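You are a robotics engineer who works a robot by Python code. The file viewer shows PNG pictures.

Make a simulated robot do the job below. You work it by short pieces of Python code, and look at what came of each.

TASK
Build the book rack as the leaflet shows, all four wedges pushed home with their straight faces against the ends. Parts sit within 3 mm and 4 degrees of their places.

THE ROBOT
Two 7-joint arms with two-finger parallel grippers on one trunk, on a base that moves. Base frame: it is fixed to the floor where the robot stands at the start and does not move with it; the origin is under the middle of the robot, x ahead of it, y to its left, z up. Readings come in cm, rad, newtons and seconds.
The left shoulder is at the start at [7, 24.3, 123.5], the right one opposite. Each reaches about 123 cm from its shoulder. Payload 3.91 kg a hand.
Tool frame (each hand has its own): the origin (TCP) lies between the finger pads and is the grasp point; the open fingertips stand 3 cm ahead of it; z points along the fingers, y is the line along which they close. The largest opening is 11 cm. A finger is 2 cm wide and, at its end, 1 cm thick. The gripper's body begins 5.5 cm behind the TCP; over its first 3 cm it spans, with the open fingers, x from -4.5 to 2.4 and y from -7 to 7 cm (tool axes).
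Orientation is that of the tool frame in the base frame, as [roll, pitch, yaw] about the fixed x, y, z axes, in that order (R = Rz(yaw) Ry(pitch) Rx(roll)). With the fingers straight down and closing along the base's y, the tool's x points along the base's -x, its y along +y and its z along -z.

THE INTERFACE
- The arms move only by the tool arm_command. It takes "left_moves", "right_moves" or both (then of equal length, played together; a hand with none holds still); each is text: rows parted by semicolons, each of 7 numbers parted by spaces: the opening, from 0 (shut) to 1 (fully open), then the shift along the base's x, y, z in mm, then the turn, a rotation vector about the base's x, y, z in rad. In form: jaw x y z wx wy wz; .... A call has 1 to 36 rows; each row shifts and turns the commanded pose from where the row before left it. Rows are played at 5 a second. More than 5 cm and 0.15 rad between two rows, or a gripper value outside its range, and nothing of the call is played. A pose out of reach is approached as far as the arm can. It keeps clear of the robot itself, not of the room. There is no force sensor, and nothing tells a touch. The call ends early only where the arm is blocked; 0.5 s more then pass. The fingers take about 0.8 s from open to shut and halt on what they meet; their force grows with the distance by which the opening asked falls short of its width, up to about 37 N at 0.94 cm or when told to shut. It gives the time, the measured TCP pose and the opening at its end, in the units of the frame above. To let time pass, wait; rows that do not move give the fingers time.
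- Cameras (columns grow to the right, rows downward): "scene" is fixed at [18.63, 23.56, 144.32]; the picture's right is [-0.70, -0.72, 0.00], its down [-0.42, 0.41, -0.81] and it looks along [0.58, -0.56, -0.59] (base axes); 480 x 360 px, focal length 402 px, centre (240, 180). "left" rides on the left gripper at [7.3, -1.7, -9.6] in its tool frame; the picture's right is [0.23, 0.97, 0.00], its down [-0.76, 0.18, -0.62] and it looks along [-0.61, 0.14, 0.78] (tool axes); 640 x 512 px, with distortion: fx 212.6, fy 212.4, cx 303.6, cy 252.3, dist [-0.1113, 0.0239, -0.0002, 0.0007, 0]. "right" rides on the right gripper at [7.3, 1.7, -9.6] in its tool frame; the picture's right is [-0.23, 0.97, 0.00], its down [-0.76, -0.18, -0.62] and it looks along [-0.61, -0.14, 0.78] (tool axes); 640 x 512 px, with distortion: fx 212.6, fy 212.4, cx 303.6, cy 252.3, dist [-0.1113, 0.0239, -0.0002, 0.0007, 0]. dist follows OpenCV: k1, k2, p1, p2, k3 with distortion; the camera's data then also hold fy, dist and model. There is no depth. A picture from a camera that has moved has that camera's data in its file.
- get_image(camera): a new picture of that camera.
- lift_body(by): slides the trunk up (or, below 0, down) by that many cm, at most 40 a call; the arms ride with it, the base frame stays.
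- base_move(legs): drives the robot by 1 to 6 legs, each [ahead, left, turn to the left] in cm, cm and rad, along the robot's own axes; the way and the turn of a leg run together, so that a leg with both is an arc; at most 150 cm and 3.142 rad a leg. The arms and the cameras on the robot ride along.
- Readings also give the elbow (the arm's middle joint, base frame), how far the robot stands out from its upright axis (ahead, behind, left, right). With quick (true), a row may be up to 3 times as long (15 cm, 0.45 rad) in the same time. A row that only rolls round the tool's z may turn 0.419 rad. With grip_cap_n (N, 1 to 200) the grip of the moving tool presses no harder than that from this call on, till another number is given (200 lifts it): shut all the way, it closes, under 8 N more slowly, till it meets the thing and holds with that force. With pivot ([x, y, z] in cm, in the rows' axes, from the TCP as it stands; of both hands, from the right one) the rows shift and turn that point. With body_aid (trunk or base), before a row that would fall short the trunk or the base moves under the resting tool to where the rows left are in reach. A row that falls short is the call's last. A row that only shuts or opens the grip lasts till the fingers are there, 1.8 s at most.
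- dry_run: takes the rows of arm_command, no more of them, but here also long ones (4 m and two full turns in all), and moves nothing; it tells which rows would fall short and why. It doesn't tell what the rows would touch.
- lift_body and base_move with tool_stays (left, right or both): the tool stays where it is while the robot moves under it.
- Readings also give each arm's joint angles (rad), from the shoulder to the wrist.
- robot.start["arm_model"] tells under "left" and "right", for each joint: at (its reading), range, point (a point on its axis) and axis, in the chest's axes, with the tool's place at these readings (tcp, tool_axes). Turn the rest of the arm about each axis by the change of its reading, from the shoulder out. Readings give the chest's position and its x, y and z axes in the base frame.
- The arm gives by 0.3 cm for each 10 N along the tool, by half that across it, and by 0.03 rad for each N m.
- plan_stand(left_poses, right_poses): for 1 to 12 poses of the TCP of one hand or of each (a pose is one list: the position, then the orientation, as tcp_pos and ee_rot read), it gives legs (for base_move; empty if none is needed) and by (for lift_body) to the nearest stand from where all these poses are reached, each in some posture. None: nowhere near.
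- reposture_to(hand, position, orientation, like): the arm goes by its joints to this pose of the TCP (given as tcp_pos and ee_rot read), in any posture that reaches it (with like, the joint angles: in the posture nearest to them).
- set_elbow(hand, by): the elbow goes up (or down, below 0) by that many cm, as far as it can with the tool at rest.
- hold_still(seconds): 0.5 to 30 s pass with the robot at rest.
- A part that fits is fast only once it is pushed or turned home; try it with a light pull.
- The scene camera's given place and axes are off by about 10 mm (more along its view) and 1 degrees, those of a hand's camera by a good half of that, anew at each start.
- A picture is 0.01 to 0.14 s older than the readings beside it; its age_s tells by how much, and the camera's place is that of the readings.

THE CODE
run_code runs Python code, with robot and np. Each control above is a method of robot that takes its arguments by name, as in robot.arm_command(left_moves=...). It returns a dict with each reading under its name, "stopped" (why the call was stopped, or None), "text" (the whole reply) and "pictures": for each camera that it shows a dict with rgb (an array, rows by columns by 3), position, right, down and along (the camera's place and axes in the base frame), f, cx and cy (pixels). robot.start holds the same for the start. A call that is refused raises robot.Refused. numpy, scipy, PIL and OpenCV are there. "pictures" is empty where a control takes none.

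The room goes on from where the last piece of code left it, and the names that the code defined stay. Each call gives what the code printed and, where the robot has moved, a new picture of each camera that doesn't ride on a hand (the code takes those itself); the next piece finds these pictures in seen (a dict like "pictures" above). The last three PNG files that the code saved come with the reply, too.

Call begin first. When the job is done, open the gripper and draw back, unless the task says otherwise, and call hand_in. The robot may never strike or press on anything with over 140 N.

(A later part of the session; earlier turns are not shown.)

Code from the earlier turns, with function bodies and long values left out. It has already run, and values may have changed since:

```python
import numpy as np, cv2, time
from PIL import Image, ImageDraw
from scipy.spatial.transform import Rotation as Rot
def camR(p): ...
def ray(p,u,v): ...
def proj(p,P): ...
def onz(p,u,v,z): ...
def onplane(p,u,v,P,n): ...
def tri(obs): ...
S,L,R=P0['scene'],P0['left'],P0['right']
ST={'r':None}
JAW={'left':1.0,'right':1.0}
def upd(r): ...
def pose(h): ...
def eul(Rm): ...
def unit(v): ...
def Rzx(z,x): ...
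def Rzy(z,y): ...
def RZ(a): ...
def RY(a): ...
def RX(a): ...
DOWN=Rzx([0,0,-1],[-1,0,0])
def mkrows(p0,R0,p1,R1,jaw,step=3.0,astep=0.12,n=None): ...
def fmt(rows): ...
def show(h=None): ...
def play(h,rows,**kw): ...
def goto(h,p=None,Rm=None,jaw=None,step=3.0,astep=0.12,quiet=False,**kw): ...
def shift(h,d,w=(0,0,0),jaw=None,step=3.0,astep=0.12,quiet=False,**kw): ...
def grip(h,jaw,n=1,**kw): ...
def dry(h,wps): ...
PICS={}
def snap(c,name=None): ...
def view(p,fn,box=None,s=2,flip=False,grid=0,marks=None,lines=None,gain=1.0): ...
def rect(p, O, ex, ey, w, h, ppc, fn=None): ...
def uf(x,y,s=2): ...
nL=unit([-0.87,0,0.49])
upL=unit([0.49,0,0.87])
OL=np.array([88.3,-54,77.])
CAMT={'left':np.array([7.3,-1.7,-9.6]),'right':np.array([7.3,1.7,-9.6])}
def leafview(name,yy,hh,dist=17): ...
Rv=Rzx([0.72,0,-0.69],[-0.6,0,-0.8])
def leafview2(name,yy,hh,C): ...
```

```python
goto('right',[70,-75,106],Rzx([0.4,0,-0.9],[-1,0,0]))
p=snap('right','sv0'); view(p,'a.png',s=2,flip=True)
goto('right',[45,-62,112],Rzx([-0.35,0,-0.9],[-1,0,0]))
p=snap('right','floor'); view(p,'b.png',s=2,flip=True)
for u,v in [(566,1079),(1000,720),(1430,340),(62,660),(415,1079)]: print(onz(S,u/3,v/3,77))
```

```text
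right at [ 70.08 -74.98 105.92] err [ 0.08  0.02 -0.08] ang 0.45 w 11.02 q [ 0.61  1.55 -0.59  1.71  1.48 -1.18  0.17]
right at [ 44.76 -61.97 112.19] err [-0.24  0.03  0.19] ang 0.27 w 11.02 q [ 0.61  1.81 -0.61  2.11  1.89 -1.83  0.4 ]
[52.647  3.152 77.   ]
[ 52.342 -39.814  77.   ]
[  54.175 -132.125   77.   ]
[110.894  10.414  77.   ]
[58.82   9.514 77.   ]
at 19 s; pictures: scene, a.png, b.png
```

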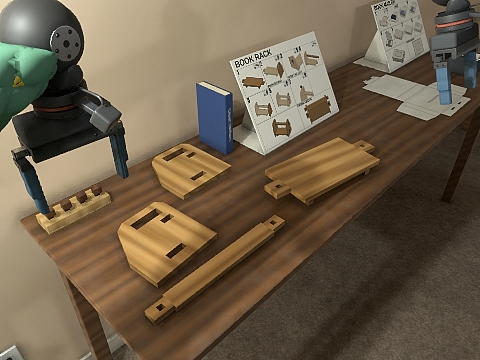

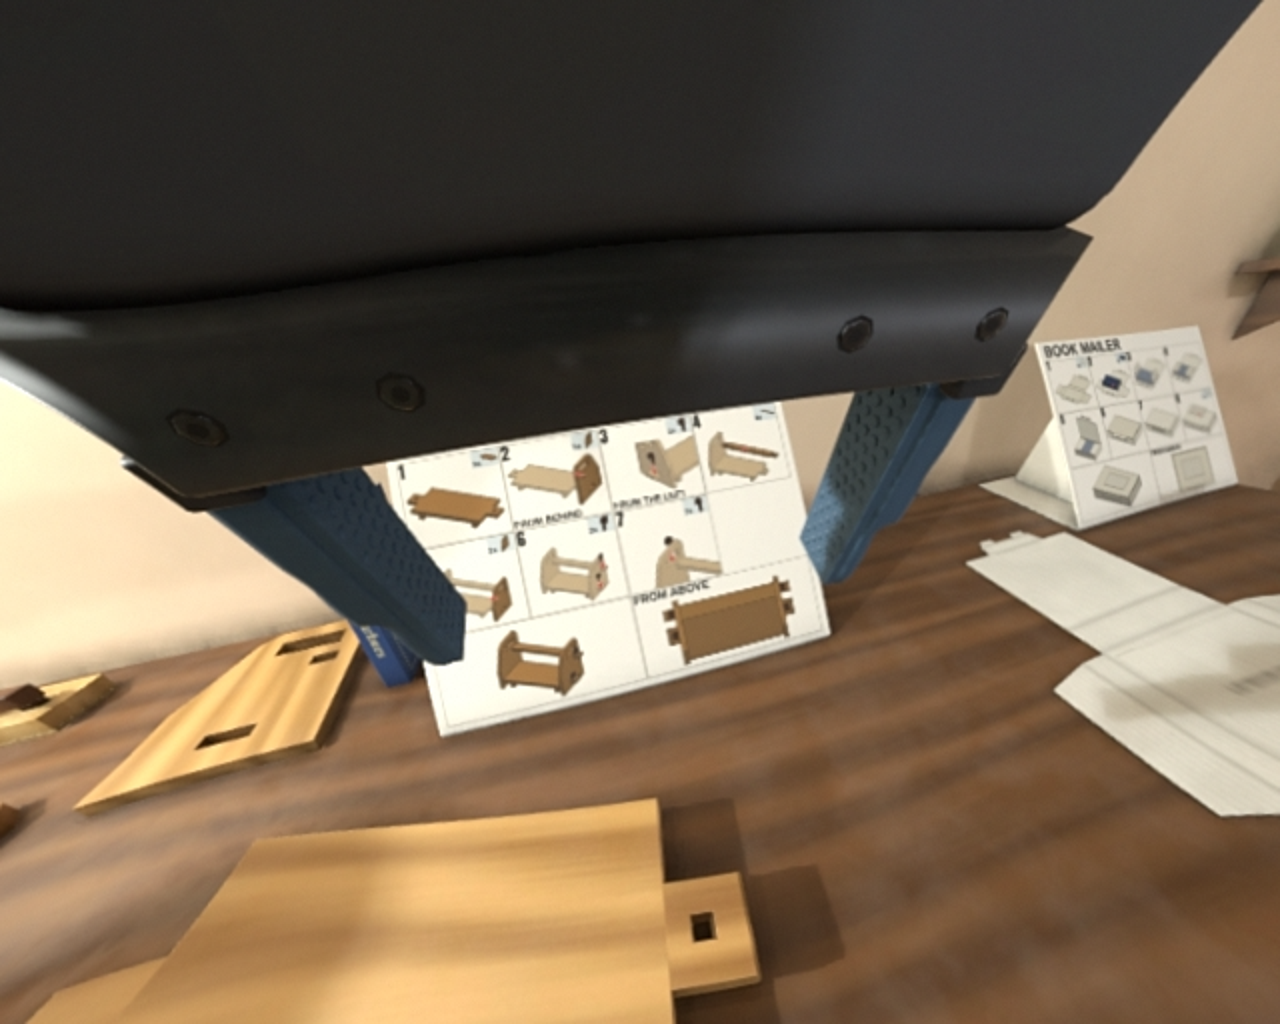

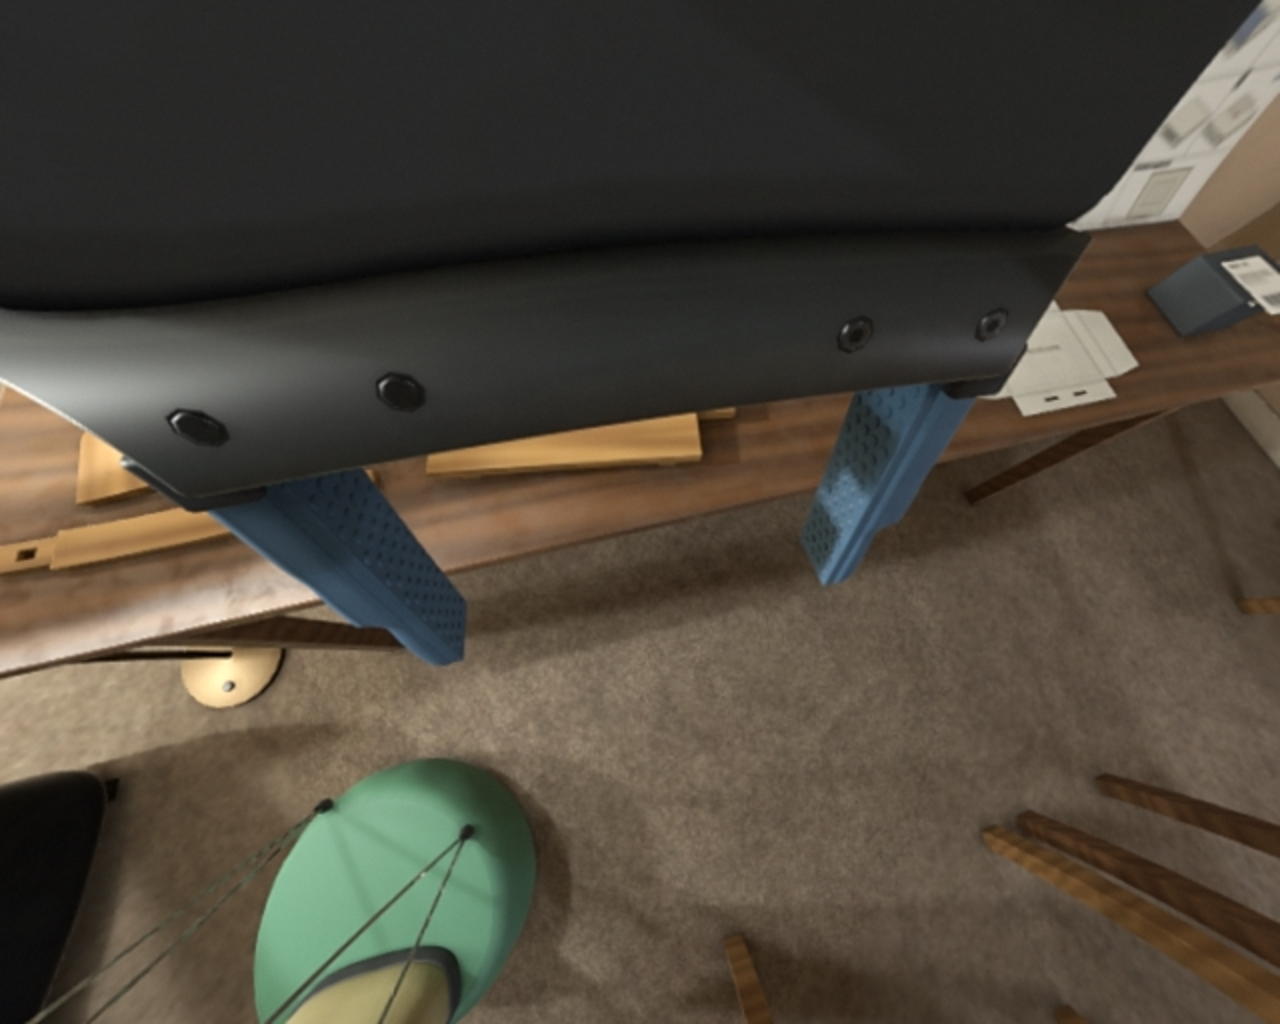

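```python
p=PICS['floor']
for q in [(735,940),(988,835),(1024,820),(1102,784),(1065,1010),(535,870),(440,760),(228,665)]: print(q,onz(p,*uf(*q),0))
print('lamp',onz(L,762/2,243/2,2))
goto('right',[45,-62,118],Rzx([-0.45,-0.75,-0.5],[0,0,-1]))
p=snap('right','room'); view(p,'a.png',s=2,flip=True)
```

```text
(735, 940) [-35.069 -70.203   0.   ]
(988, 835) [ -32.184 -147.437    0.   ]
(1024, 820) [ -32.119 -160.384    0.   ]
(1102, 784) [ -31.071 -190.991    0.   ]
(1065, 1010) [ -73.319 -151.161    0.   ]
(535, 870) [ -6.87  -24.194   0.   ]
(440, 760) [24.137 -3.688  0.   ]
(228, 665) [59.137 54.678  0.   ]
lamp [62.036 47.457  2.   ]
right at [ 44.99 -62.05 117.93] err [-0.01 -0.05 -0.07] ang 0.26 w 11.02 q [-0.18  2.35 -0.17  2.26  1.59 -1.79  2.75]
at 24 s; pictures: scene, a.png
```

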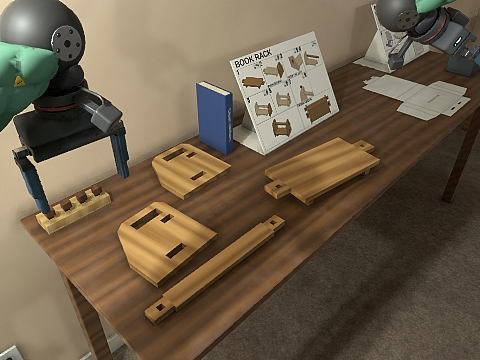

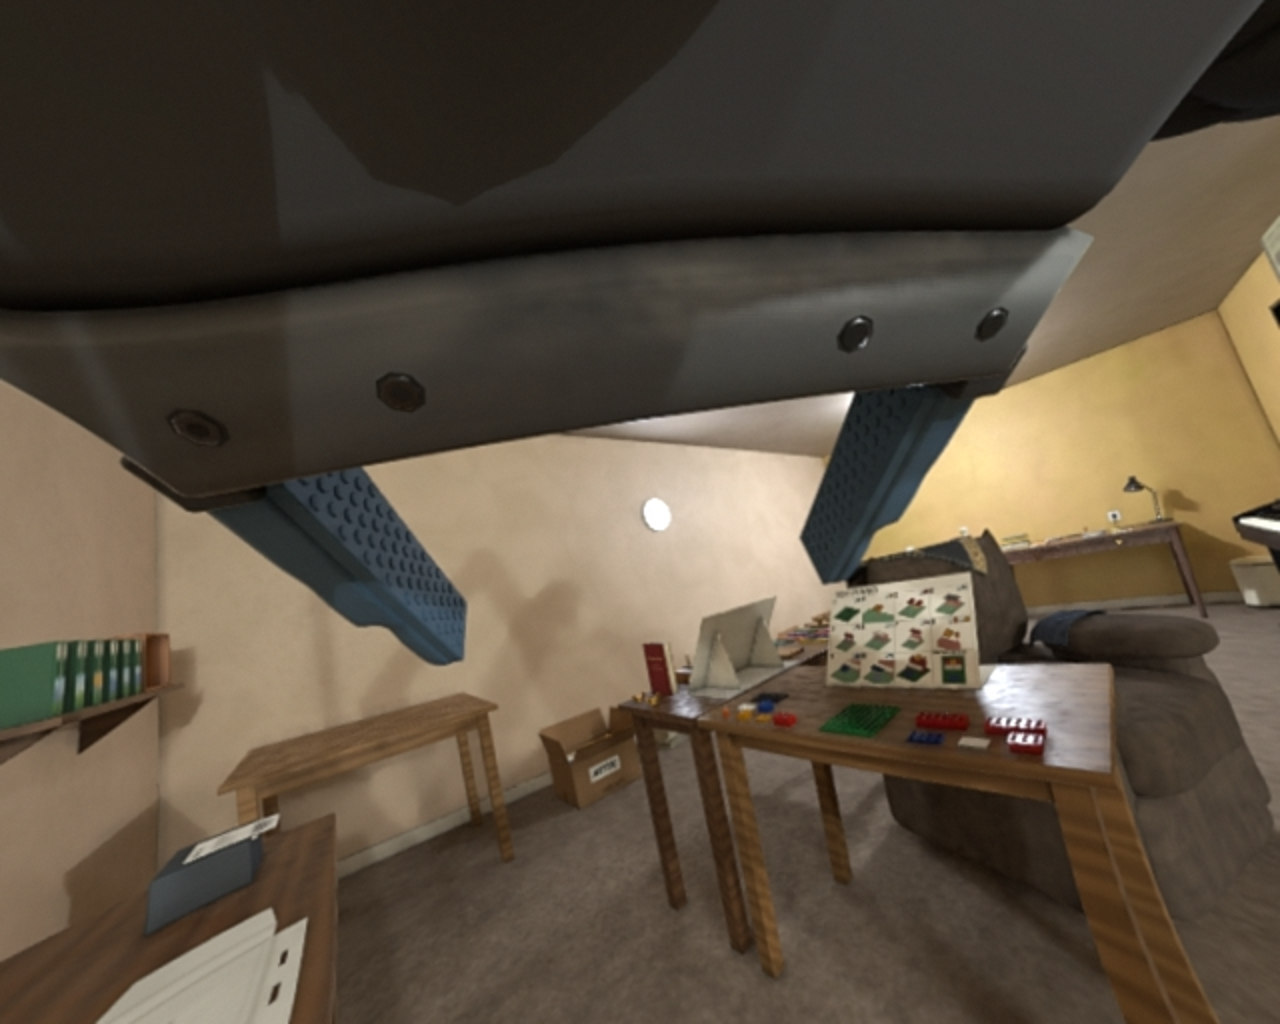

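```python
goto('right',[55,-50,114],DOWN)
show()
r=upd(robot.base_move(legs=[[-3,-3,0],[0,-20,0],[12,-12,0]])); print(r['text'])
```

```text
right at [ 55.12 -49.95 113.89] err [ 0.12  0.05 -0.11] ang 0.48 w 11.02 q [-0.05  1.92  0.06  2.19  1.86 -1.36  0.61]
left p [ 67.25   8.84 111.43] z [-0.002  0.002 -1.   ] x [-1.    -0.001  0.002] w 10.99 q [ 1.34  0.65 -1.14  2.02 -1.62  1.9  -1.82] el [ 51.  54. 115.]
right p [ 55.12 -49.95 113.89] z [ 0.003  0.008 -1.   ] x [-1.    -0.002 -0.003] w 11.02 q [-0.05  1.92  0.06  2.19  1.86 -1.36  0.61] el [ 12. -75. 142.]
clock: 32.2
left_tcp_pos: [76.34, -26.15, 111.35]
left_ee_rot: [3.138, -0.003, -3.141]
left_grip_width: 10.99
left_joint angles: [1.34, 0.644, -1.145, 2.019, -1.623, 1.906, -1.815]
left_elbow: [60.28, 19.31, 114.53]
right_tcp_pos: [64.19, -84.95, 113.92]
right_ee_rot: [3.132, 0.003, 3.142]
right_grip_width: 11.02
right_joint angles: [-0.047, 1.918, 0.058, 2.187, 1.861, -1.365, 0.607]
right_elbow: [20.63, -109.94, 141.88]
trunk travel left (down, up): [-68.1, 25.9]
robot x, y, heading: [9.08, -35.0, 0.0]
stands out: [72.9, 27.0, 62.8, 85.2]
chest position: [9.98, -35.3, 123.52]
chest axes: [[1.0, 0.0007, -0.0085], [-0.0007, 1.0, 0.0032], [0.0085, -0.0032, 1.0]]
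at 32 s; pictures: scene
```

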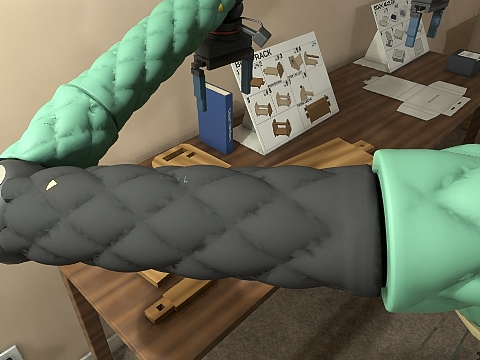

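```python
def lookpose(h,T,Rm,D,off=12):
    d=Rm@np.array([-np.sin(np.radians(off)),0,np.cos(np.radians(off))])
    return np.asarray(T,float)-D*d-Rm@CAMT[h]
def look(h,name,T,Rm,D,off=12,wait=0.5,**kw):
    r=goto(h,lookpose(h,T,Rm,D,off),Rm,**kw)
    upd(robot.hold_still(seconds=wait))
    return snap(h,name)
def sheet(names,fn,cols=2,s=1.2,flip=True):
    ims=[]
    for n in names:
        im=view(n,None,box=(0,0,640,320),s=s,flip=flip); ImageDraw.Draw(im).text((5,5),n,fill=(255,255,0)); ims.append(im)
    w,h=ims[0].size; out=Image.new('RGB',(w*cols,h*((len(ims)+cols-1)//cols)))
    for i,im in enumerate(ims): out.paste(im,((i%cols)*w,(i//cols)*h))
    out.save(fn)
goto('left',[76,-10,112],DOWN)
look('right','r1',[71,-58,81],DOWN,27)
look('right','r2',[71,-76,81],DOWN,21)
look('right','r3',[71,-72,81],RX(40)@DOWN,22)
look('right','r4',[71,-72,81],RX(40)@RZ(80)@DOWN,22)
look('right','r5',[71,-58,81],RZ(45)@DOWN,28)
look('right','r6',[68,-58,81],RY(-45)@DOWN,26)
sheet(['r1','r2','r3','r4','r5','r6'],'a.png')
```

```text
left at [ 75.64  -9.76 112.37] err [-0.36  0.24  0.37] ang 0.21 w 10.99 q [ 1.46  0.97 -1.28  2.07 -1.54  1.77 -2.05]
right at [ 72.79 -59.94  97.91] err [ 0.104 -0.24   0.1  ] ang 0.28 w 11.02 q [-0.87  2.42  0.55  2.15  1.78 -0.89  1.09]
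right at [ 73.82 -77.69  91.76] err [-0.114  0.01  -0.181] ang 0.16 w 11.02 q [-0.85  2.17  0.38  2.04  1.7  -0.9   0.79]
right at [ 73.85 -81.    89.12] err [ 0.124 -0.036  0.082] ang 0.49 w 11.02 q [-1.03  1.88  0.53  1.84  2.45 -0.85 -0.05]
right at [ 73.2  -77.65  91.6 ] err [ 0.052  0.181 -0.067] ang 0.40 w 11.02 q [-1.01  1.88  0.56  1.91  2.4  -0.83 -1.34]
right at [ 73.19 -58.25  98.72] err [-0.058 -0.093 -0.068] ang 0.47 w 11.02 q [-0.83  2.51  0.51  2.14  1.86 -0.83  0.29]
right at [ 63.3  -59.23  95.23] err [5.155 0.47  1.696] ang 21.07 w 11.02 q [-0.96  2.21  0.54  2.53  0.7  -0.97  1.57]
at 52 s; pictures: scene, a.png
```

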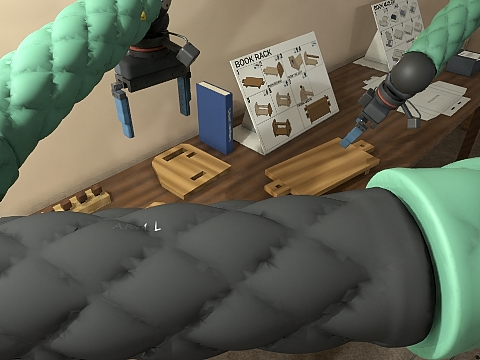

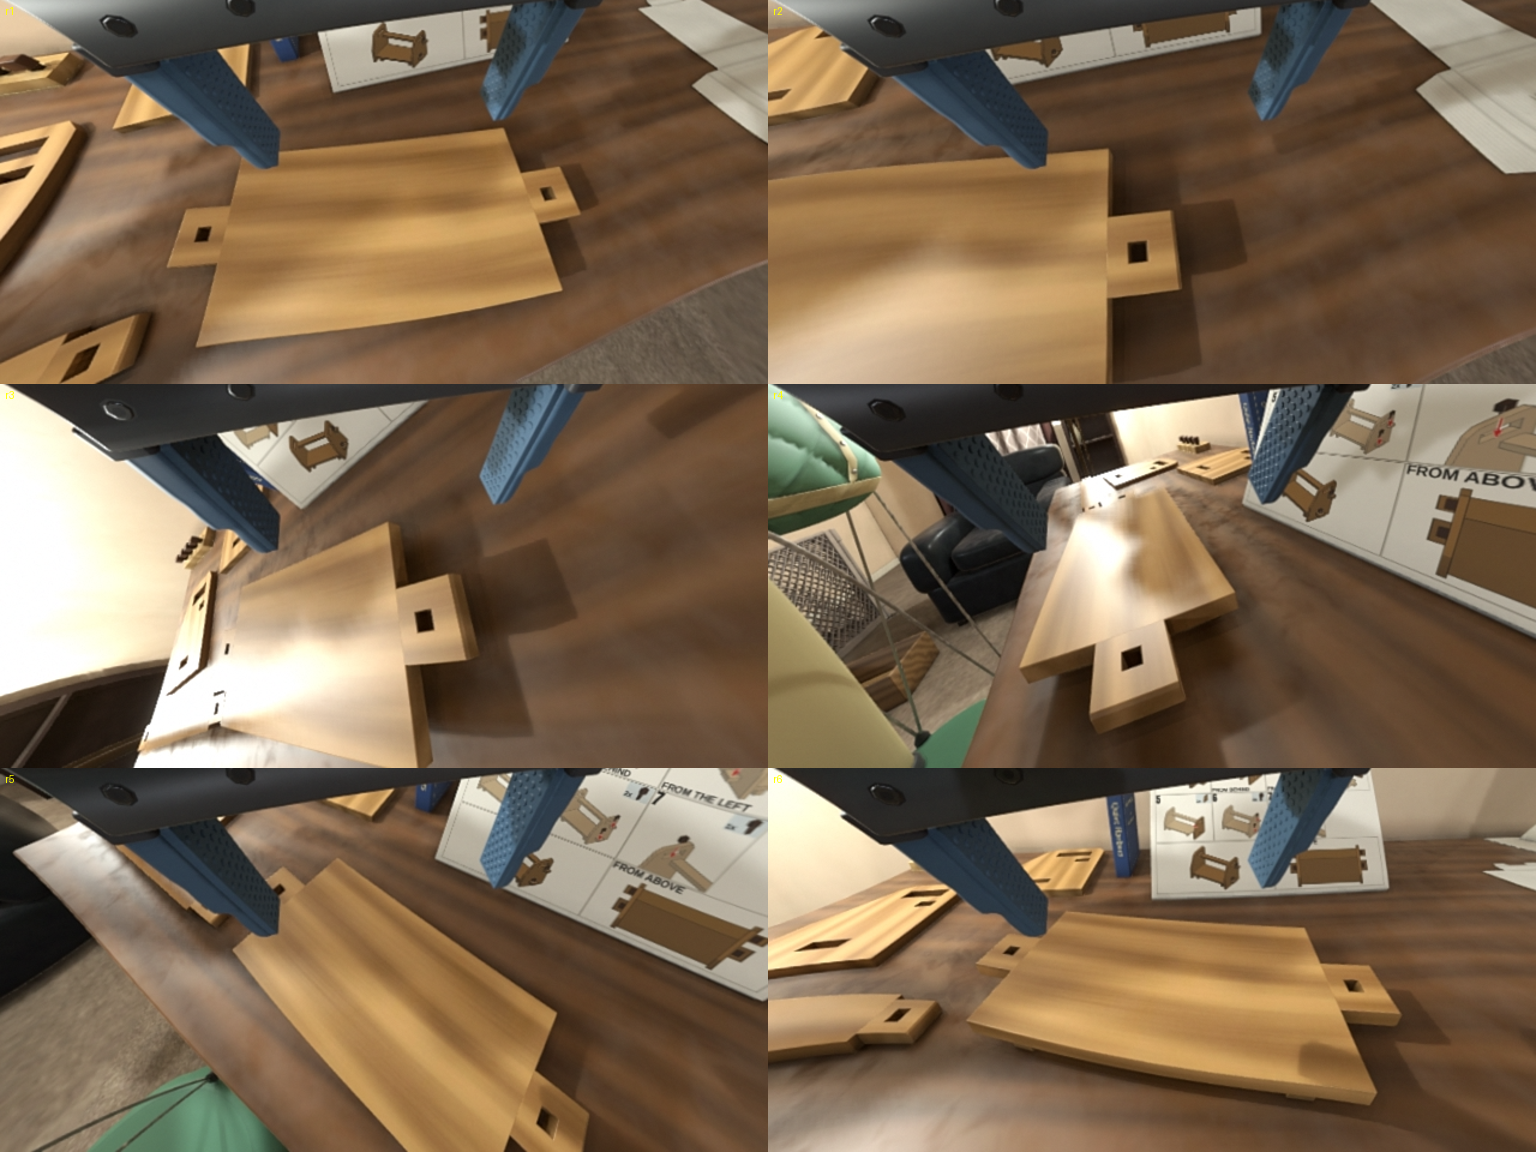

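```python
def play(h,rows,**kw):
    for i in range(0,len(rows),36):
        r=upd(robot.arm_command(**{h+'_moves':fmt(rows[i:i+36])},**kw))
        JAW[h]=rows[min(i+35,len(rows)-1)][0]
        ex=[l for l in r['text'].split('\n') if not any(l.startswith(k) for k in ['clock','left_','right_','trunk travel','robot x','stands out','chest'])]
        if ex: print('MSG',ex)
        if r['stopped']:
            print('STOPPED',r['stopped']); break
    return r
goto('left',[76,12,112],DOWN)
look('right','r7',[71,-42,81],DOWN,22)
look('right','r8',[71,-42,81],RZ(50)@DOWN,25)
look('right','r9',[91,-32,78],RZ(20)@DOWN,27)
look('right','r10',[91,-32,78],RZ(90)@DOWN,27)
look('right','r11',[76,-18,78],RZ(90)@DOWN,28)
look('right','r12',[72,-18,78],RZ(20)@DOWN,28)
sheet(['r7','r8','r9','r10','r11','r12'],'a.png')
```

```text
MSG ["left joints allow a turn about the tool's z of: [0.524, -5.411]"]
left at [ 75.9   11.83 112.01] err [-0.1  -0.17  0.01] ang 0.40 w 10.99 q [ 1.38  1.28 -1.21  1.98 -1.55  1.75 -2.45]
MSG ['right hand out of reach, approached as far as the arm can: row 6 (row 6: joint 1, 2 at its end (1 is at the shoulder); short by 0.5 cm and 0.017 rad)', "right joints allow a turn about the tool's z of: [1.571, -4.363]"]
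right at [ 72.06 -46.29  93.46] err [-1.666 -2.59   0.541] ang 5.55 w 11.02 q [-1.14  2.55  0.82  2.15  1.5  -0.95  1.44]
MSG ['right hand out of reach, approached as far as the arm can: row 1 (row 1: joint 1, 2 at its end (1 is at the shoulder); short by 0.5 cm and 0.052 rad)', "right joints allow a turn about the tool's z of: [1.571, -4.363]"]
right at [ 72.13 -46.04  93.49] err [-1.524 -4.558 -2.364] ang 44.61 w 11.02 q [-1.14  2.56  0.82  2.15  1.51 -0.94  1.38]
MSG ['right hand out of reach, approached as far as the arm can: row 1 (row 1: joint 1, 2 at its end (1 is at the shoulder); short by 2.6 cm and 0.035 rad)', "right joints allow a turn about the tool's z of: [1.571, -4.363]"]
right at [ 72.31 -46.    93.7 ] err [-20.856 -12.979  -1.11 ] ang 14.54 w 11.02 q [-1.14  2.56  0.82  2.14  1.52 -0.94  1.37]
MSG ['right hand out of reach, approached as far as the arm can: row 1 (row 1: joint 1, 2 at its end (1 is at the shoulder); short by 1.8 cm and 0.105 rad)', "right joints allow a turn about the tool's z of: [1.571, -4.189]"]
right at [ 72.38 -45.94  93.86] err [-20.32  -15.626  -0.95 ] ang 83.49 w 11.02 q [-1.14  2.56  0.82  2.14  1.52 -0.95  1.35]
MSG ['right hand out of reach, approached as far as the arm can: row 1 (row 1: joint 1, 2 at its end (1 is at the shoulder); short by 2.2 cm and 0.105 rad)', "right joints allow a turn about the tool's z of: [1.571, -4.189]"]
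right at [ 72.54 -46.04  93.87] err [ -5.16  -29.518  -1.918] ang 82.95 w 11.02 q [-1.14  2.56  0.83  2.14  1.53 -0.94  1.33]
MSG ['right hand out of reach, approached as far as the arm can: row 1 (row 1: joint 1, 2 at its end (1 is at the shoulder); short by 2.6 cm and 0.017 rad)', "right joints allow a turn about the tool's z of: [1.571, -4.189]"]
right at [ 72.45 -45.82  93.92] err [ -1.521 -26.728  -1.868] ang 13.68 w 11.02 q [-1.14  2.56  0.83  2.14  1.53 -0.94  1.34]
at 62 s; pictures: scene, a.png
```

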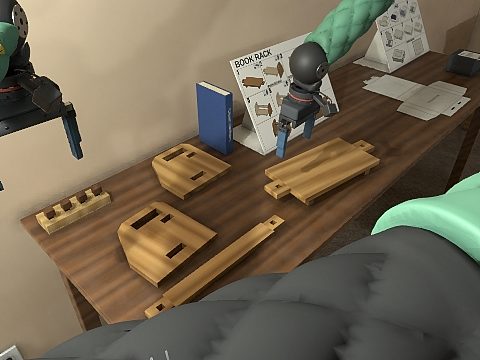

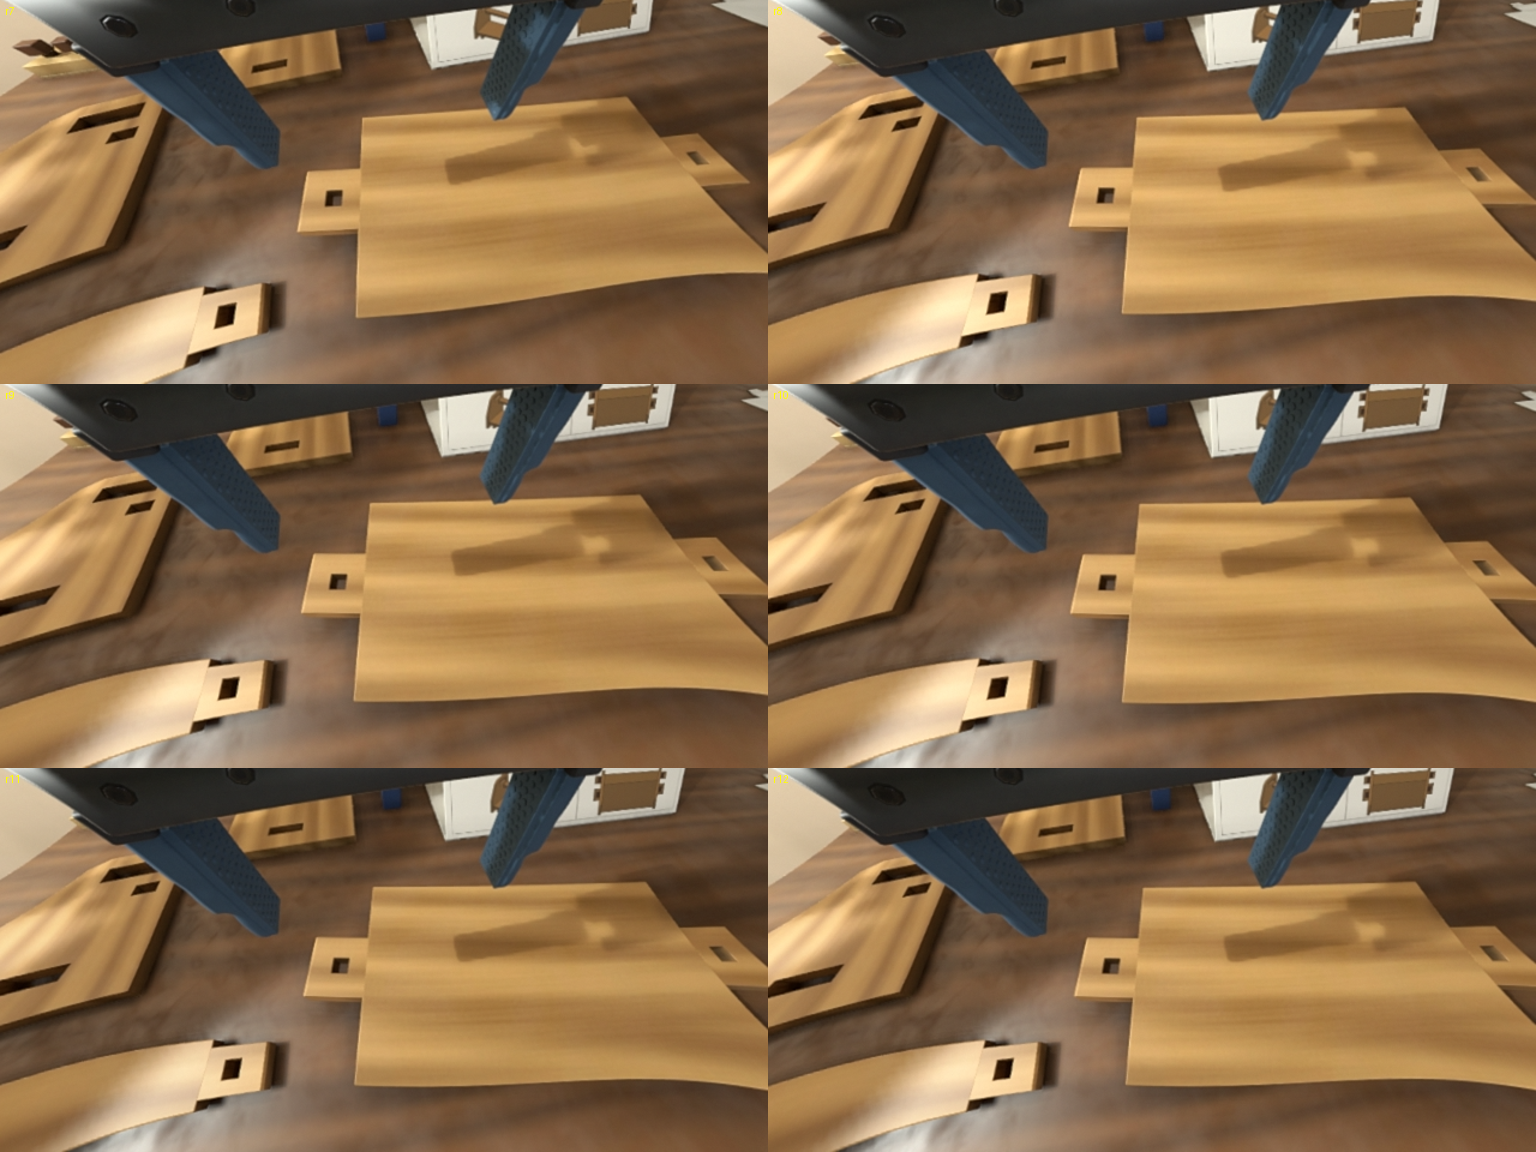

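```python
src3 = r'''
AM=robot.start['arm_model']
def chest(r=None):
    r=r or ST['r']; A=np.array(r['chest axes']).T
    U,_,Vt=np.linalg.svd(A); return np.array(r['chest position']),U@Vt
def _rod(a,t):
    K=np.array([[0,-a[2],a[1]],[a[2],0,-a[0]],[-a[1],a[0],0]]); return np.eye(3)+np.sin(t)*K+(1-np.cos(t))*K@K
_AM={h:(np.array(AM[h]['at']),np.array(AM[h]['point']),np.array([unit(a) for a in AM[h]['axis']]),np.array(AM[h]['tcp']),np.array(AM[h]['tool_axes']).T,np.array(AM[h]['range'])) for h in AM}
def fk(h,q,ch=None,full=False):
    at,pt,ax,tcp,TA,_=_AM[h]; cp,cR=ch or chest()
    Rm=cR.copy(); t=cp.copy(); P=[];A=[]
    for i in range(7):
        P.append(Rm@pt[i]+t); A.append(Rm@ax[i])
        Ri=_rod(ax[i],q[i]-at[i]); t=t+Rm@(pt[i]-Ri@pt[i]); Rm=Rm@Ri
    p=Rm@tcp+t; Rt=Rm@TA
    return (p,Rt,np.array(P),np.array(A)) if full else (p,Rt)
def ik(h,p,Rm,q0,ch=None,it=60,marg=0.03):
    ch=ch or chest(); lim=_AM[h][5]; q=np.array(q0,float)
    for _ in range(it):
        pp,RR,P,A=fk(h,q,ch,True)
        e=np.r_[(np.asarray(p)-pp)/30,Rot.from_matrix(Rm@RR.T).as_rotvec()]
        if np.linalg.norm(e)<3e-4: return q,True
        J=np.r_[np.cross(A,pp-P).T/30,A.T]
        free=np.ones(7,bool)
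        for _k in range(3):
            Jf=J*free; dq=Jf.T@np.linalg.solve(Jf@Jf.T+1e-3*np.eye(6),e)
            bad=((q<=lim[:,0]+marg+1e-6)&(dq<0))|((q>=lim[:,1]-marg-1e-6)&(dq>0))
            if not bad.any(): break
            free&=~bad
        m=np.abs(dq).max()
        if m>0.4: dq*=0.4/m
        q=np.clip(q+dq,lim[:,0]+marg,lim[:,1]-marg)
    return q,False
def margin(h,q):
    lim=_AM[h][5]; return np.minimum(q-lim[:,0],lim[:,1]-q)
def iks(h,p,Rm,n=40,ch=None,seed=0):
    rng=np.random.default_rng(seed); lim=_AM[h][5]; out=[]
    for i in range(n):
        q,ok=ik(h,p,Rm,rng.uniform(lim[:,0],lim[:,1]),ch)
        if ok: out.append(q)
    out.sort(key=lambda q:-margin(h,q).min()); return out
def qnow(h): return np.array(ST['r'][h+'_joint angles'])
def listik(h,p,Rm,k=8,n=60,ch=None):
    s=iks(h,p,Rm,n,ch)
    for q in s[:k]: print(np.round(q,2),'m %.2f'%margin(h,q).min(),'el',np.round(fk(h,q,ch,True)[2][3]))
    if not s: print('none')
    return s
def track(h,wps,q0=None,ch=None):
    q=qnow(h) if q0 is None else np.array(q0); p0,R0=fk(h,q,ch)
    for p,Rm in wps:
        w=Rot.from_matrix(Rm@R0.T).as_rotvec(); n=max(1,int(np.linalg.norm(np.asarray(p)-p0)/3),int(np.linalg.norm(w)/0.1)); mm=9;good=True
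        for i in range(1,n+1):
            q,ok=ik(h,p0+(np.asarray(p)-p0)*i/n,Rot.from_rotvec(w*i/n).as_matrix()@R0,q,ch); mm=min(mm,margin(h,q).min()); good&=ok
        print('ok' if good else 'FAIL',np.round(q,2),'minmarg %.2f'%mm,'el',np.round(fk(h,q,ch,True)[2][3]))
        p0,R0=np.asarray(p,float),Rm
    return q
class Short(Exception): pass
def play(h,rows,soft=False,**kw):
    for i in range(0,len(rows),36):
        r=upd(robot.arm_command(**{h+'_moves':fmt(rows[i:i+36])},**kw))
        JAW[h]=rows[min(i+35,len(rows)-1)][0]
        ex=[l for l in r['text'].split('\n') if not any(l.startswith(k) for k in ['clock','left_','right_','trunk travel','robot x','stands out','chest']) and 'joints allow a turn' not in l]
        if ex: print('MSG',ex)
        if r['stopped'] or any('out of reach' in l for l in ex):
            print('STOPPED',r['stopped'])
            if not soft: show(h); raise Short(str(r['stopped']))
            break
    return r
def repo(h,p,Rm,like=None):
    kw={} if like is None else {'like':[float(x) for x in like]}
    r=upd(robot.reposture_to(hand=h,position=[float(x) for x in p],orientation=[float(x) for x in eul(Rm)],**kw))
    if r['stopped']: print('STOPPED',r['stopped'])
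    show(h); return r
'''
open('h3.py','w').write(src3); exec(src3)
show()
for h in ['left','right']: print(fk(h,qnow(h))[0]-pose(h)[0], np.degrees(Rot.from_matrix(fk(h,qnow(h))[1]@pose(h)[1].T).as_rotvec()))
listik('right',[75,-50,108],DOWN,k=14)
```

```text
left p [ 76.02  11.86 111.99] z [ 0.004 -0.006 -1.   ] x [-1.     0.001 -0.004] w 10.99 q [ 1.39  1.28 -1.21  1.98 -1.55  1.75 -2.45] el [ 35.  40. 122.]
right p [ 72.46 -45.82  93.91] z [ 0.079  0.02  -0.997] x [-0.989 -0.124 -0.081] w 11.02 q [-1.14  2.56  0.83  2.14  1.53 -0.94  1.34] el [ 59. -87. 141.]
[-0.833  0.385  0.532] [-0.22  -0.36   0.054]
[-0.682  0.371  0.571] [-0.177 -0.543 -0.002]
[ 2.11  0.73 -2.17  2.07  1.83 -1.2   1.18] m 0.40 el [ 54. -92. 144.]
[ 2.14  0.71 -2.2   2.07  1.85 -1.17  1.17] m 0.36 el [ 54. -91. 146.]
[ 1.5   0.83 -1.42  2.07  1.57 -1.67  1.24] m 0.34 el [ 55. -96. 122.]
[ 1.36  0.81 -1.26  2.07 -1.63  1.77 -1.9 ] m 0.23 el [ 55. -95. 117.]
[ 1.32  0.8  -1.21  2.07 -1.64  1.81 -1.91] m 0.20 el [ 55. -95. 116.]
[ 2.26  0.63 -2.37  2.07 -1.2   1.04 -2.02] m 0.19 el [ 53. -88. 151.]
[ 2.29  0.6  -2.42  2.07  1.97 -1.    1.1 ] m 0.15 el [ 53. -87. 153.]
[ 1.22  0.77 -1.09  2.07  1.46 -1.89  1.23] m 0.12 el [ 55. -94. 112.]
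[ 1.21  0.76 -1.07  2.07  1.45 -1.9   1.23] m 0.11 el [ 55. -93. 111.]
[ 2.32  0.57 -2.46  2.07 -1.14  0.96 -2.06] m 0.11 el [ 52. -85. 154.]
[ 2.32  0.57 -2.46  2.07  2.01 -0.96  1.08] m 0.11 el [ 52. -85. 154.]
[ 2.34  0.55 -2.49  2.07 -1.11  0.93 -2.07] m 0.08 el [ 52. -84. 155.]
[ 1.16  0.74 -1.02  2.07  1.43 -1.94  1.22] m 0.07 el [ 55. -93. 110.]
[ 1.14  0.73 -0.99  2.07  1.42 -1.96  1.22] m 0.05 el [ 55. -92. 109.]
at 62 s; pictures: none, as the robot has not moved
```

```python
goto('right',[70,-62,102],DOWN)
goto('right',[62,-80,118],DOWN)
s=listik('right',[62,-80,118],DOWN,k=10)
q,ok=ik('right',[62,-80,118],DOWN,[1.5,1.2,-1.5,2.2,1.6,-1.5,1.0]); print(q,ok)
try: repo('right',[62,-80,118],DOWN,q)
except robot.Refused as e: print(e)
```

```text
right at [ 69.94 -62.13 102.06] err [-0.06 -0.13  0.06] ang 0.43 w 11.02 q [-0.87  2.25  0.68  2.22  1.73 -1.08  1.09]
right at [ 61.98 -80.   118.14] err [-0.02  0.    0.14] ang 0.20 w 11.02 q [-0.38  1.74  0.61  2.25  1.83 -1.64  0.77]
[-0.19  1.84  0.34  2.23  1.87 -1.52  0.72] m 0.28 el [  22. -110.  139.]
[ 2.46  1.44 -2.22  2.23  1.8  -1.69  0.77] m 0.28 el [  24. -112.  130.]
[ 2.48  1.43 -2.24  2.23  1.8  -1.69  0.77] m 0.28 el [  24. -112.  130.]
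[-0.46  1.74  0.68  2.23 -1.32  1.64 -2.38] m 0.28 el [  23. -112.  133.]
[-0.34  1.77  0.54  2.23 -1.31  1.6  -2.39] m 0.28 el [  23. -111.  134.]
[ 2.41  1.44 -2.17  2.23 -1.34  1.7  -2.37] m 0.28 el [  24. -112.  130.]
[-0.06  2.31 -0.06  2.23  2.15 -1.05  0.5 ] m 0.25 el [ 22. -99. 160.]
[ 1.27  1.44 -0.95  2.23  1.74 -1.85  0.8 ] m 0.16 el [  26. -112.  123.]
[ 1.2   1.43 -0.87  2.23  1.74 -1.86  0.81] m 0.15 el [  26. -112.  122.]
[ 1.19  1.43 -0.86  2.23 -1.4   1.86 -2.33] m 0.15 el [  26. -112.  122.]
[ 1.683  1.461 -1.393  2.231  1.763 -1.789  0.793] True
right p [ 61.95 -80.02 118.24] z [-0.001  0.001 -1.   ] x [-1.     0.001  0.001] w 11.02 q [ 1.36  1.47 -1.07  2.26  1.74 -1.81  0.81] el [  25. -113.  125.]
at 76 s; pictures: scene
```

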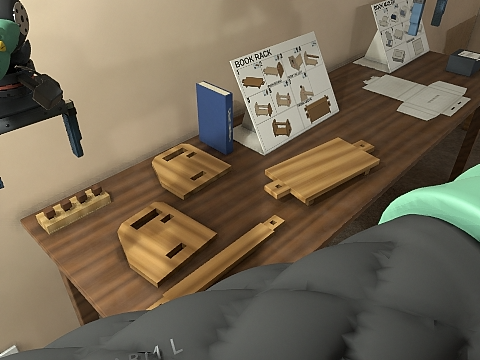

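```python
for k in ['r8','r9','r10','r11','r12']: PICS.pop(k)
goto('right',[74,-55,105],DOWN)
look('right','r8',[71,-42,81],RZ(50)@DOWN,25)
look('right','r9',[91,-30,78],RZ(20)@DOWN,30)
look('right','r10',[91,-30,78],RZ(90)@DOWN,30)
look('right','r11',[76,-18,78],RZ(90)@DOWN,28)
look('right','r12',[72,-18,78],RZ(20)@DOWN,28)
look('right','r13',[72,-22,78],RZ(130)@DOWN,24)
sheet(['r8','r9','r10','r11','r12','r13'],'a.png')
```

```text
right at [ 74.17 -55.01 104.64] err [ 0.17 -0.01 -0.36] ang 0.07 w 11.02 q [ 1.29  0.9  -1.23  2.12  1.48 -1.75  1.18]
right at [ 73.64 -41.5   95.88] err [-0.014 -0.018  0.026] ang 0.29 w 11.02 q [ 1.24  0.66 -1.36  2.06  1.34 -1.69  0.48]
right at [ 92.5  -31.16  97.84] err [-0.08   0.074  0.096] ang 0.51 w 11.02 q [ 1.31  0.36 -1.31  1.52  1.3  -1.7   0.76]
right at [ 92.7  -28.89  97.85] err [0.    0.047 0.106] ang 0.46 w 11.02 q [ 1.37  0.33 -1.4   1.49  1.36 -1.66 -0.43]
right at [ 77.75 -16.66  95.73] err [ 0.05  -0.138 -0.058] ang 0.19 w 11.02 q [ 1.32  0.2  -1.44  1.7   1.33 -1.67 -0.1 ]
right at [ 73.89 -18.96  95.84] err [-0.081  0.132  0.052] ang 0.28 w 11.02 q [ 1.25  0.24 -1.38  1.81  1.28 -1.75  1.16]
right at [ 71.81 -19.37  91.77] err [-0.007 -0.232 -0.106] ang 0.35 w 11.02 q [ 1.34  0.26 -1.56  1.85  1.34 -1.58 -0.69]
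at 98 s; pictures: scene, a.png
```

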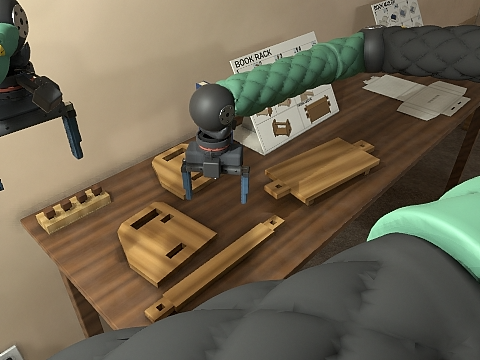

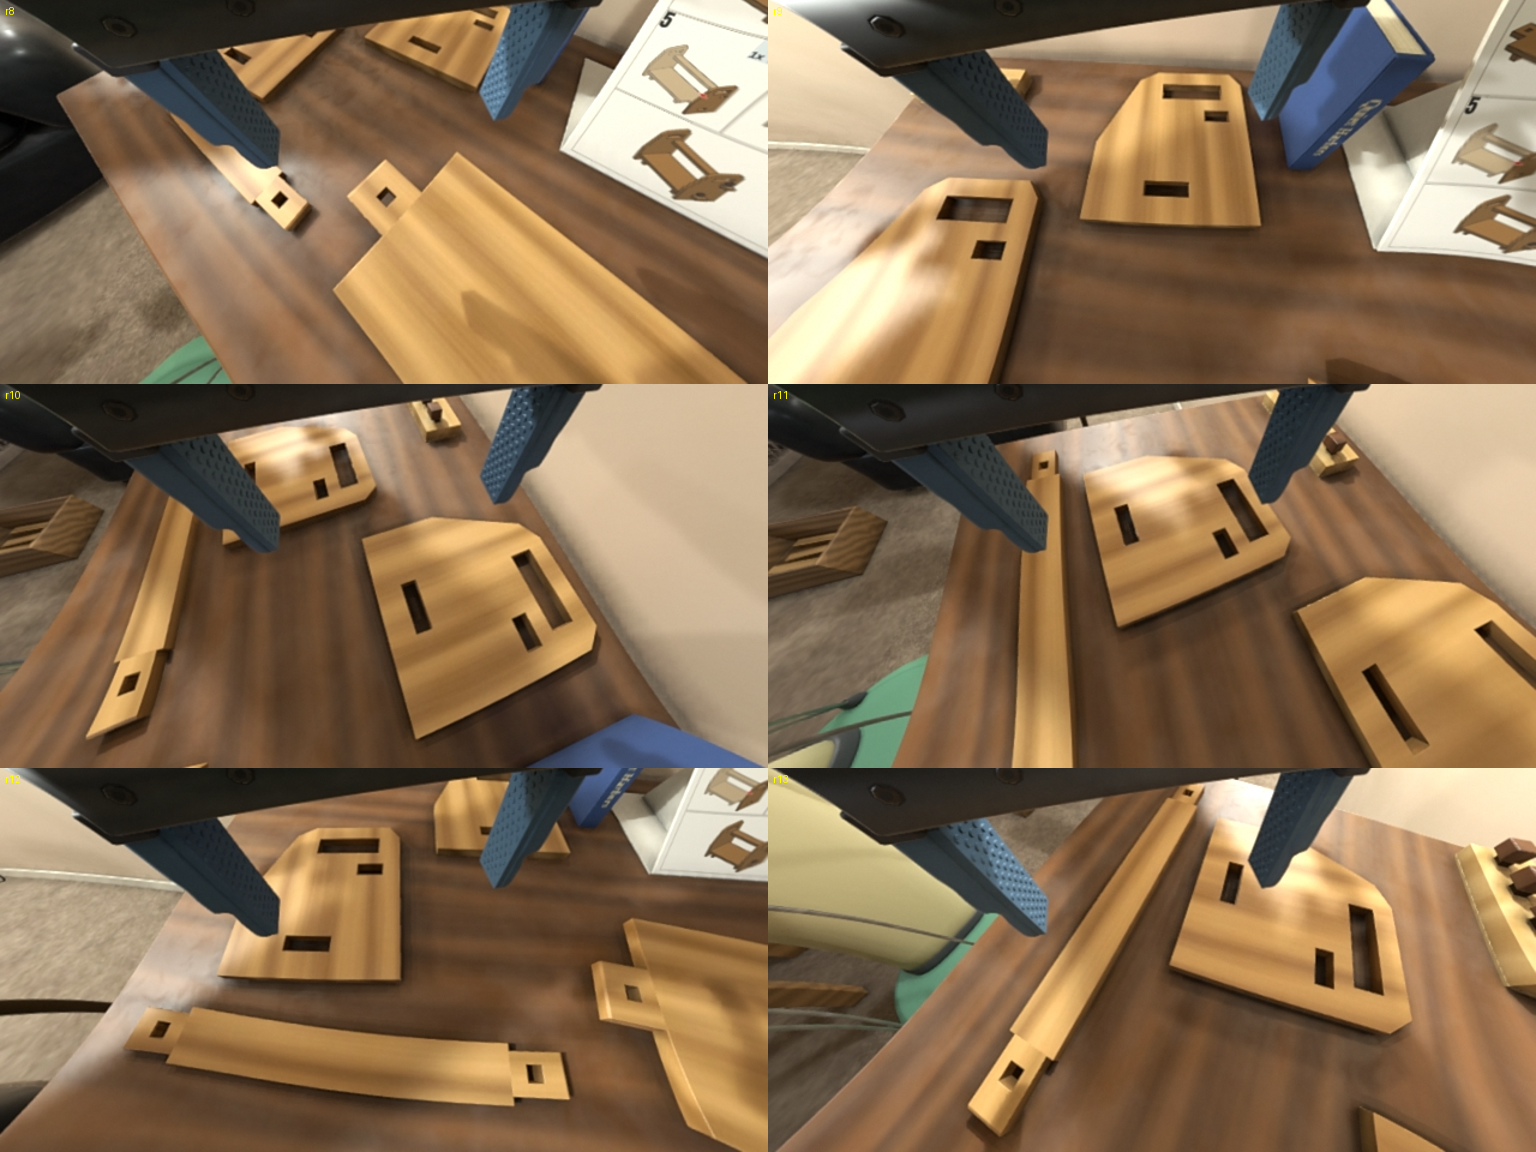

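```python
goto('right',[74,-40,105],RZ(60)@DOWN)
goto('right',[72,-78,108],RZ(30)@DOWN)
print(onz(S,150/3,640/3,81),onz(S,290/3,570/3,81))
look('left','l1',[102,-2,80],DOWN,24)
look('left','l2',[76,-14,78],DOWN,28)
look('left','l3',[76,-14,78],RZ(-70)@DOWN,28)
look('left','l4',[91,-30,78],RZ(-70)@DOWN,30)
look('left','l5',[71,-42,81],RZ(-20)@DOWN,24)
look('left','l6',[71,-44,81],RX(-40)@RZ(-80)@DOWN,24)
sheet(['l1','l2','l3','l4','l5','l6'],'a.png')
```

```text
right at [ 74.13 -39.92 105.21] err [0.13 0.08 0.21] ang 0.32 w 11.02 q [ 1.4   0.64 -1.35  2.06  1.48 -1.73  0.35]
right at [ 71.91 -77.94 107.9 ] err [-0.09  0.06 -0.1 ] ang 0.36 w 11.02 q [ 1.36  1.31 -1.26  2.1   1.57 -1.69  0.26]
[102.959   5.237  81.   ] [103.598  -7.297  81.   ]
left at [104.39  -0.17  93.69] err [ 0.08   0.13  -0.186] ang 0.20 w 10.99 q [ 1.29  0.7  -1.28  1.25 -1.81  1.59 -2.62]
left at [ 77.3  -12.09  95.93] err [-0.178  0.21   0.142] ang 0.14 w 10.99 q [ 1.19  0.91 -1.28  2.04 -1.79  1.66 -2.07]
MSG ['left hand out of reach, approached as far as the arm can: row 10 (row 10: joint 7 at its end (1 is at the shoulder); short by 0.2 cm and 0.105 rad)']
STOPPED None
left p [ 78.02 -14.37  95.66] z [-0.006  0.001 -1.   ] x [-0.54   0.842  0.004] w 10.99 q [ 1.76  0.85 -1.97  2.01 -1.57  1.28 -3.  ] el [ 54.  28. 130.]
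Traceback (most recent call last):
  File "code17", line 7, in <module>
    look('left','l3',[76,-14,78],RZ(-70)@DOWN,28)
    ~~~~^^^^^^^^^^^^^^^^^^^^^^^^^^^^^^^^^^^^^^^^^
  File "code12", line 6, in look
    r=goto(h,lookpose(h,T,Rm,D,off),Rm,**kw)
Short: None
at 115 s; pictures: scene
```

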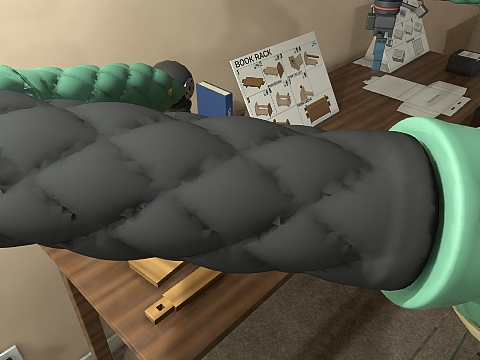

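```python
goto('left',[72,-10,115],DOWN)
q0=qnow('left'); q1=q0.copy(); q1[4]+=np.pi; q1[5]*=-1; q1[6]+=np.pi
q,ok=ik('left',[72,-10,115],DOWN,q1); print(q,ok)
for t in np.linspace(0,1,7): print(fk('left',q0+(q-q0)*t)[0])
try: repo('left',[72,-10,115],DOWN,q)
except robot.Refused as e: print(e)
```

```text
left at [ 72.04 -10.09 115.25] err [ 0.04 -0.09  0.25] ang 0.51 w 10.99 q [ 2.02  1.   -1.87  2.15 -1.34  1.51 -2.03]
[ 2.006  0.983 -1.876  2.131  1.804 -1.5    1.102] True
[ 71.186  -9.696 115.604]
[ 68.206 -21.627 119.905]
[ 71.503 -27.981 128.687]
[ 79.924 -26.878 133.063]
[ 86.05  -21.    128.593]
[ 83.186 -14.656 119.606]
[ 72. -10. 115.]
left p [ 72.06 -10.01 115.05] z [ 0.001  0.006 -1.   ] x [-1.    -0.006 -0.001] w 10.99 q [ 1.96  1.01 -1.82  2.15  1.78 -1.53  1.12] el [ 46.  33. 136.]
at 123 s; pictures: scene
```

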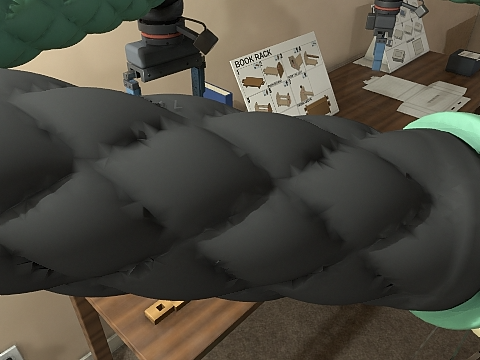

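```python
look('left','l3',[76,-14,78],RZ(-70)@DOWN,28)
look('left','l4',[91,-28,78],RZ(-70)@DOWN,30)
look('left','l5',[71,-42,81],RZ(-20)@DOWN,24)
look('left','l6',[71,-44,81],RX(-40)@RZ(-80)@DOWN,24)
sheet(['l1','l2','l3','l4','l5','l6'],'a.png')
```

```text
left at [ 78.07 -14.97  95.7 ] err [-0.033 -0.162 -0.088] ang 0.58 w 10.99 q [ 1.71  0.85 -1.9   2.01  1.56 -1.33 -0.08]
left at [ 92.94 -28.26  97.89] err [-0.021  0.157  0.146] ang 0.27 w 10.99 q [ 1.68  0.51 -1.83  1.59  1.66 -1.36 -0.16]
left at [ 73.74 -41.03  94.91] err [-0.012  0.163  0.034] ang 0.42 w 10.99 q [ 1.66  0.4  -1.86  1.94  1.54 -1.31  1.18]
left at [ 73.15 -36.47  93.08] err [0.075 0.128 0.178] ang 0.39 w 10.99 q [ 1.46  0.73 -1.77  2.06  1.59 -0.69 -0.17]
at 135 s; pictures: scene, a.png
```

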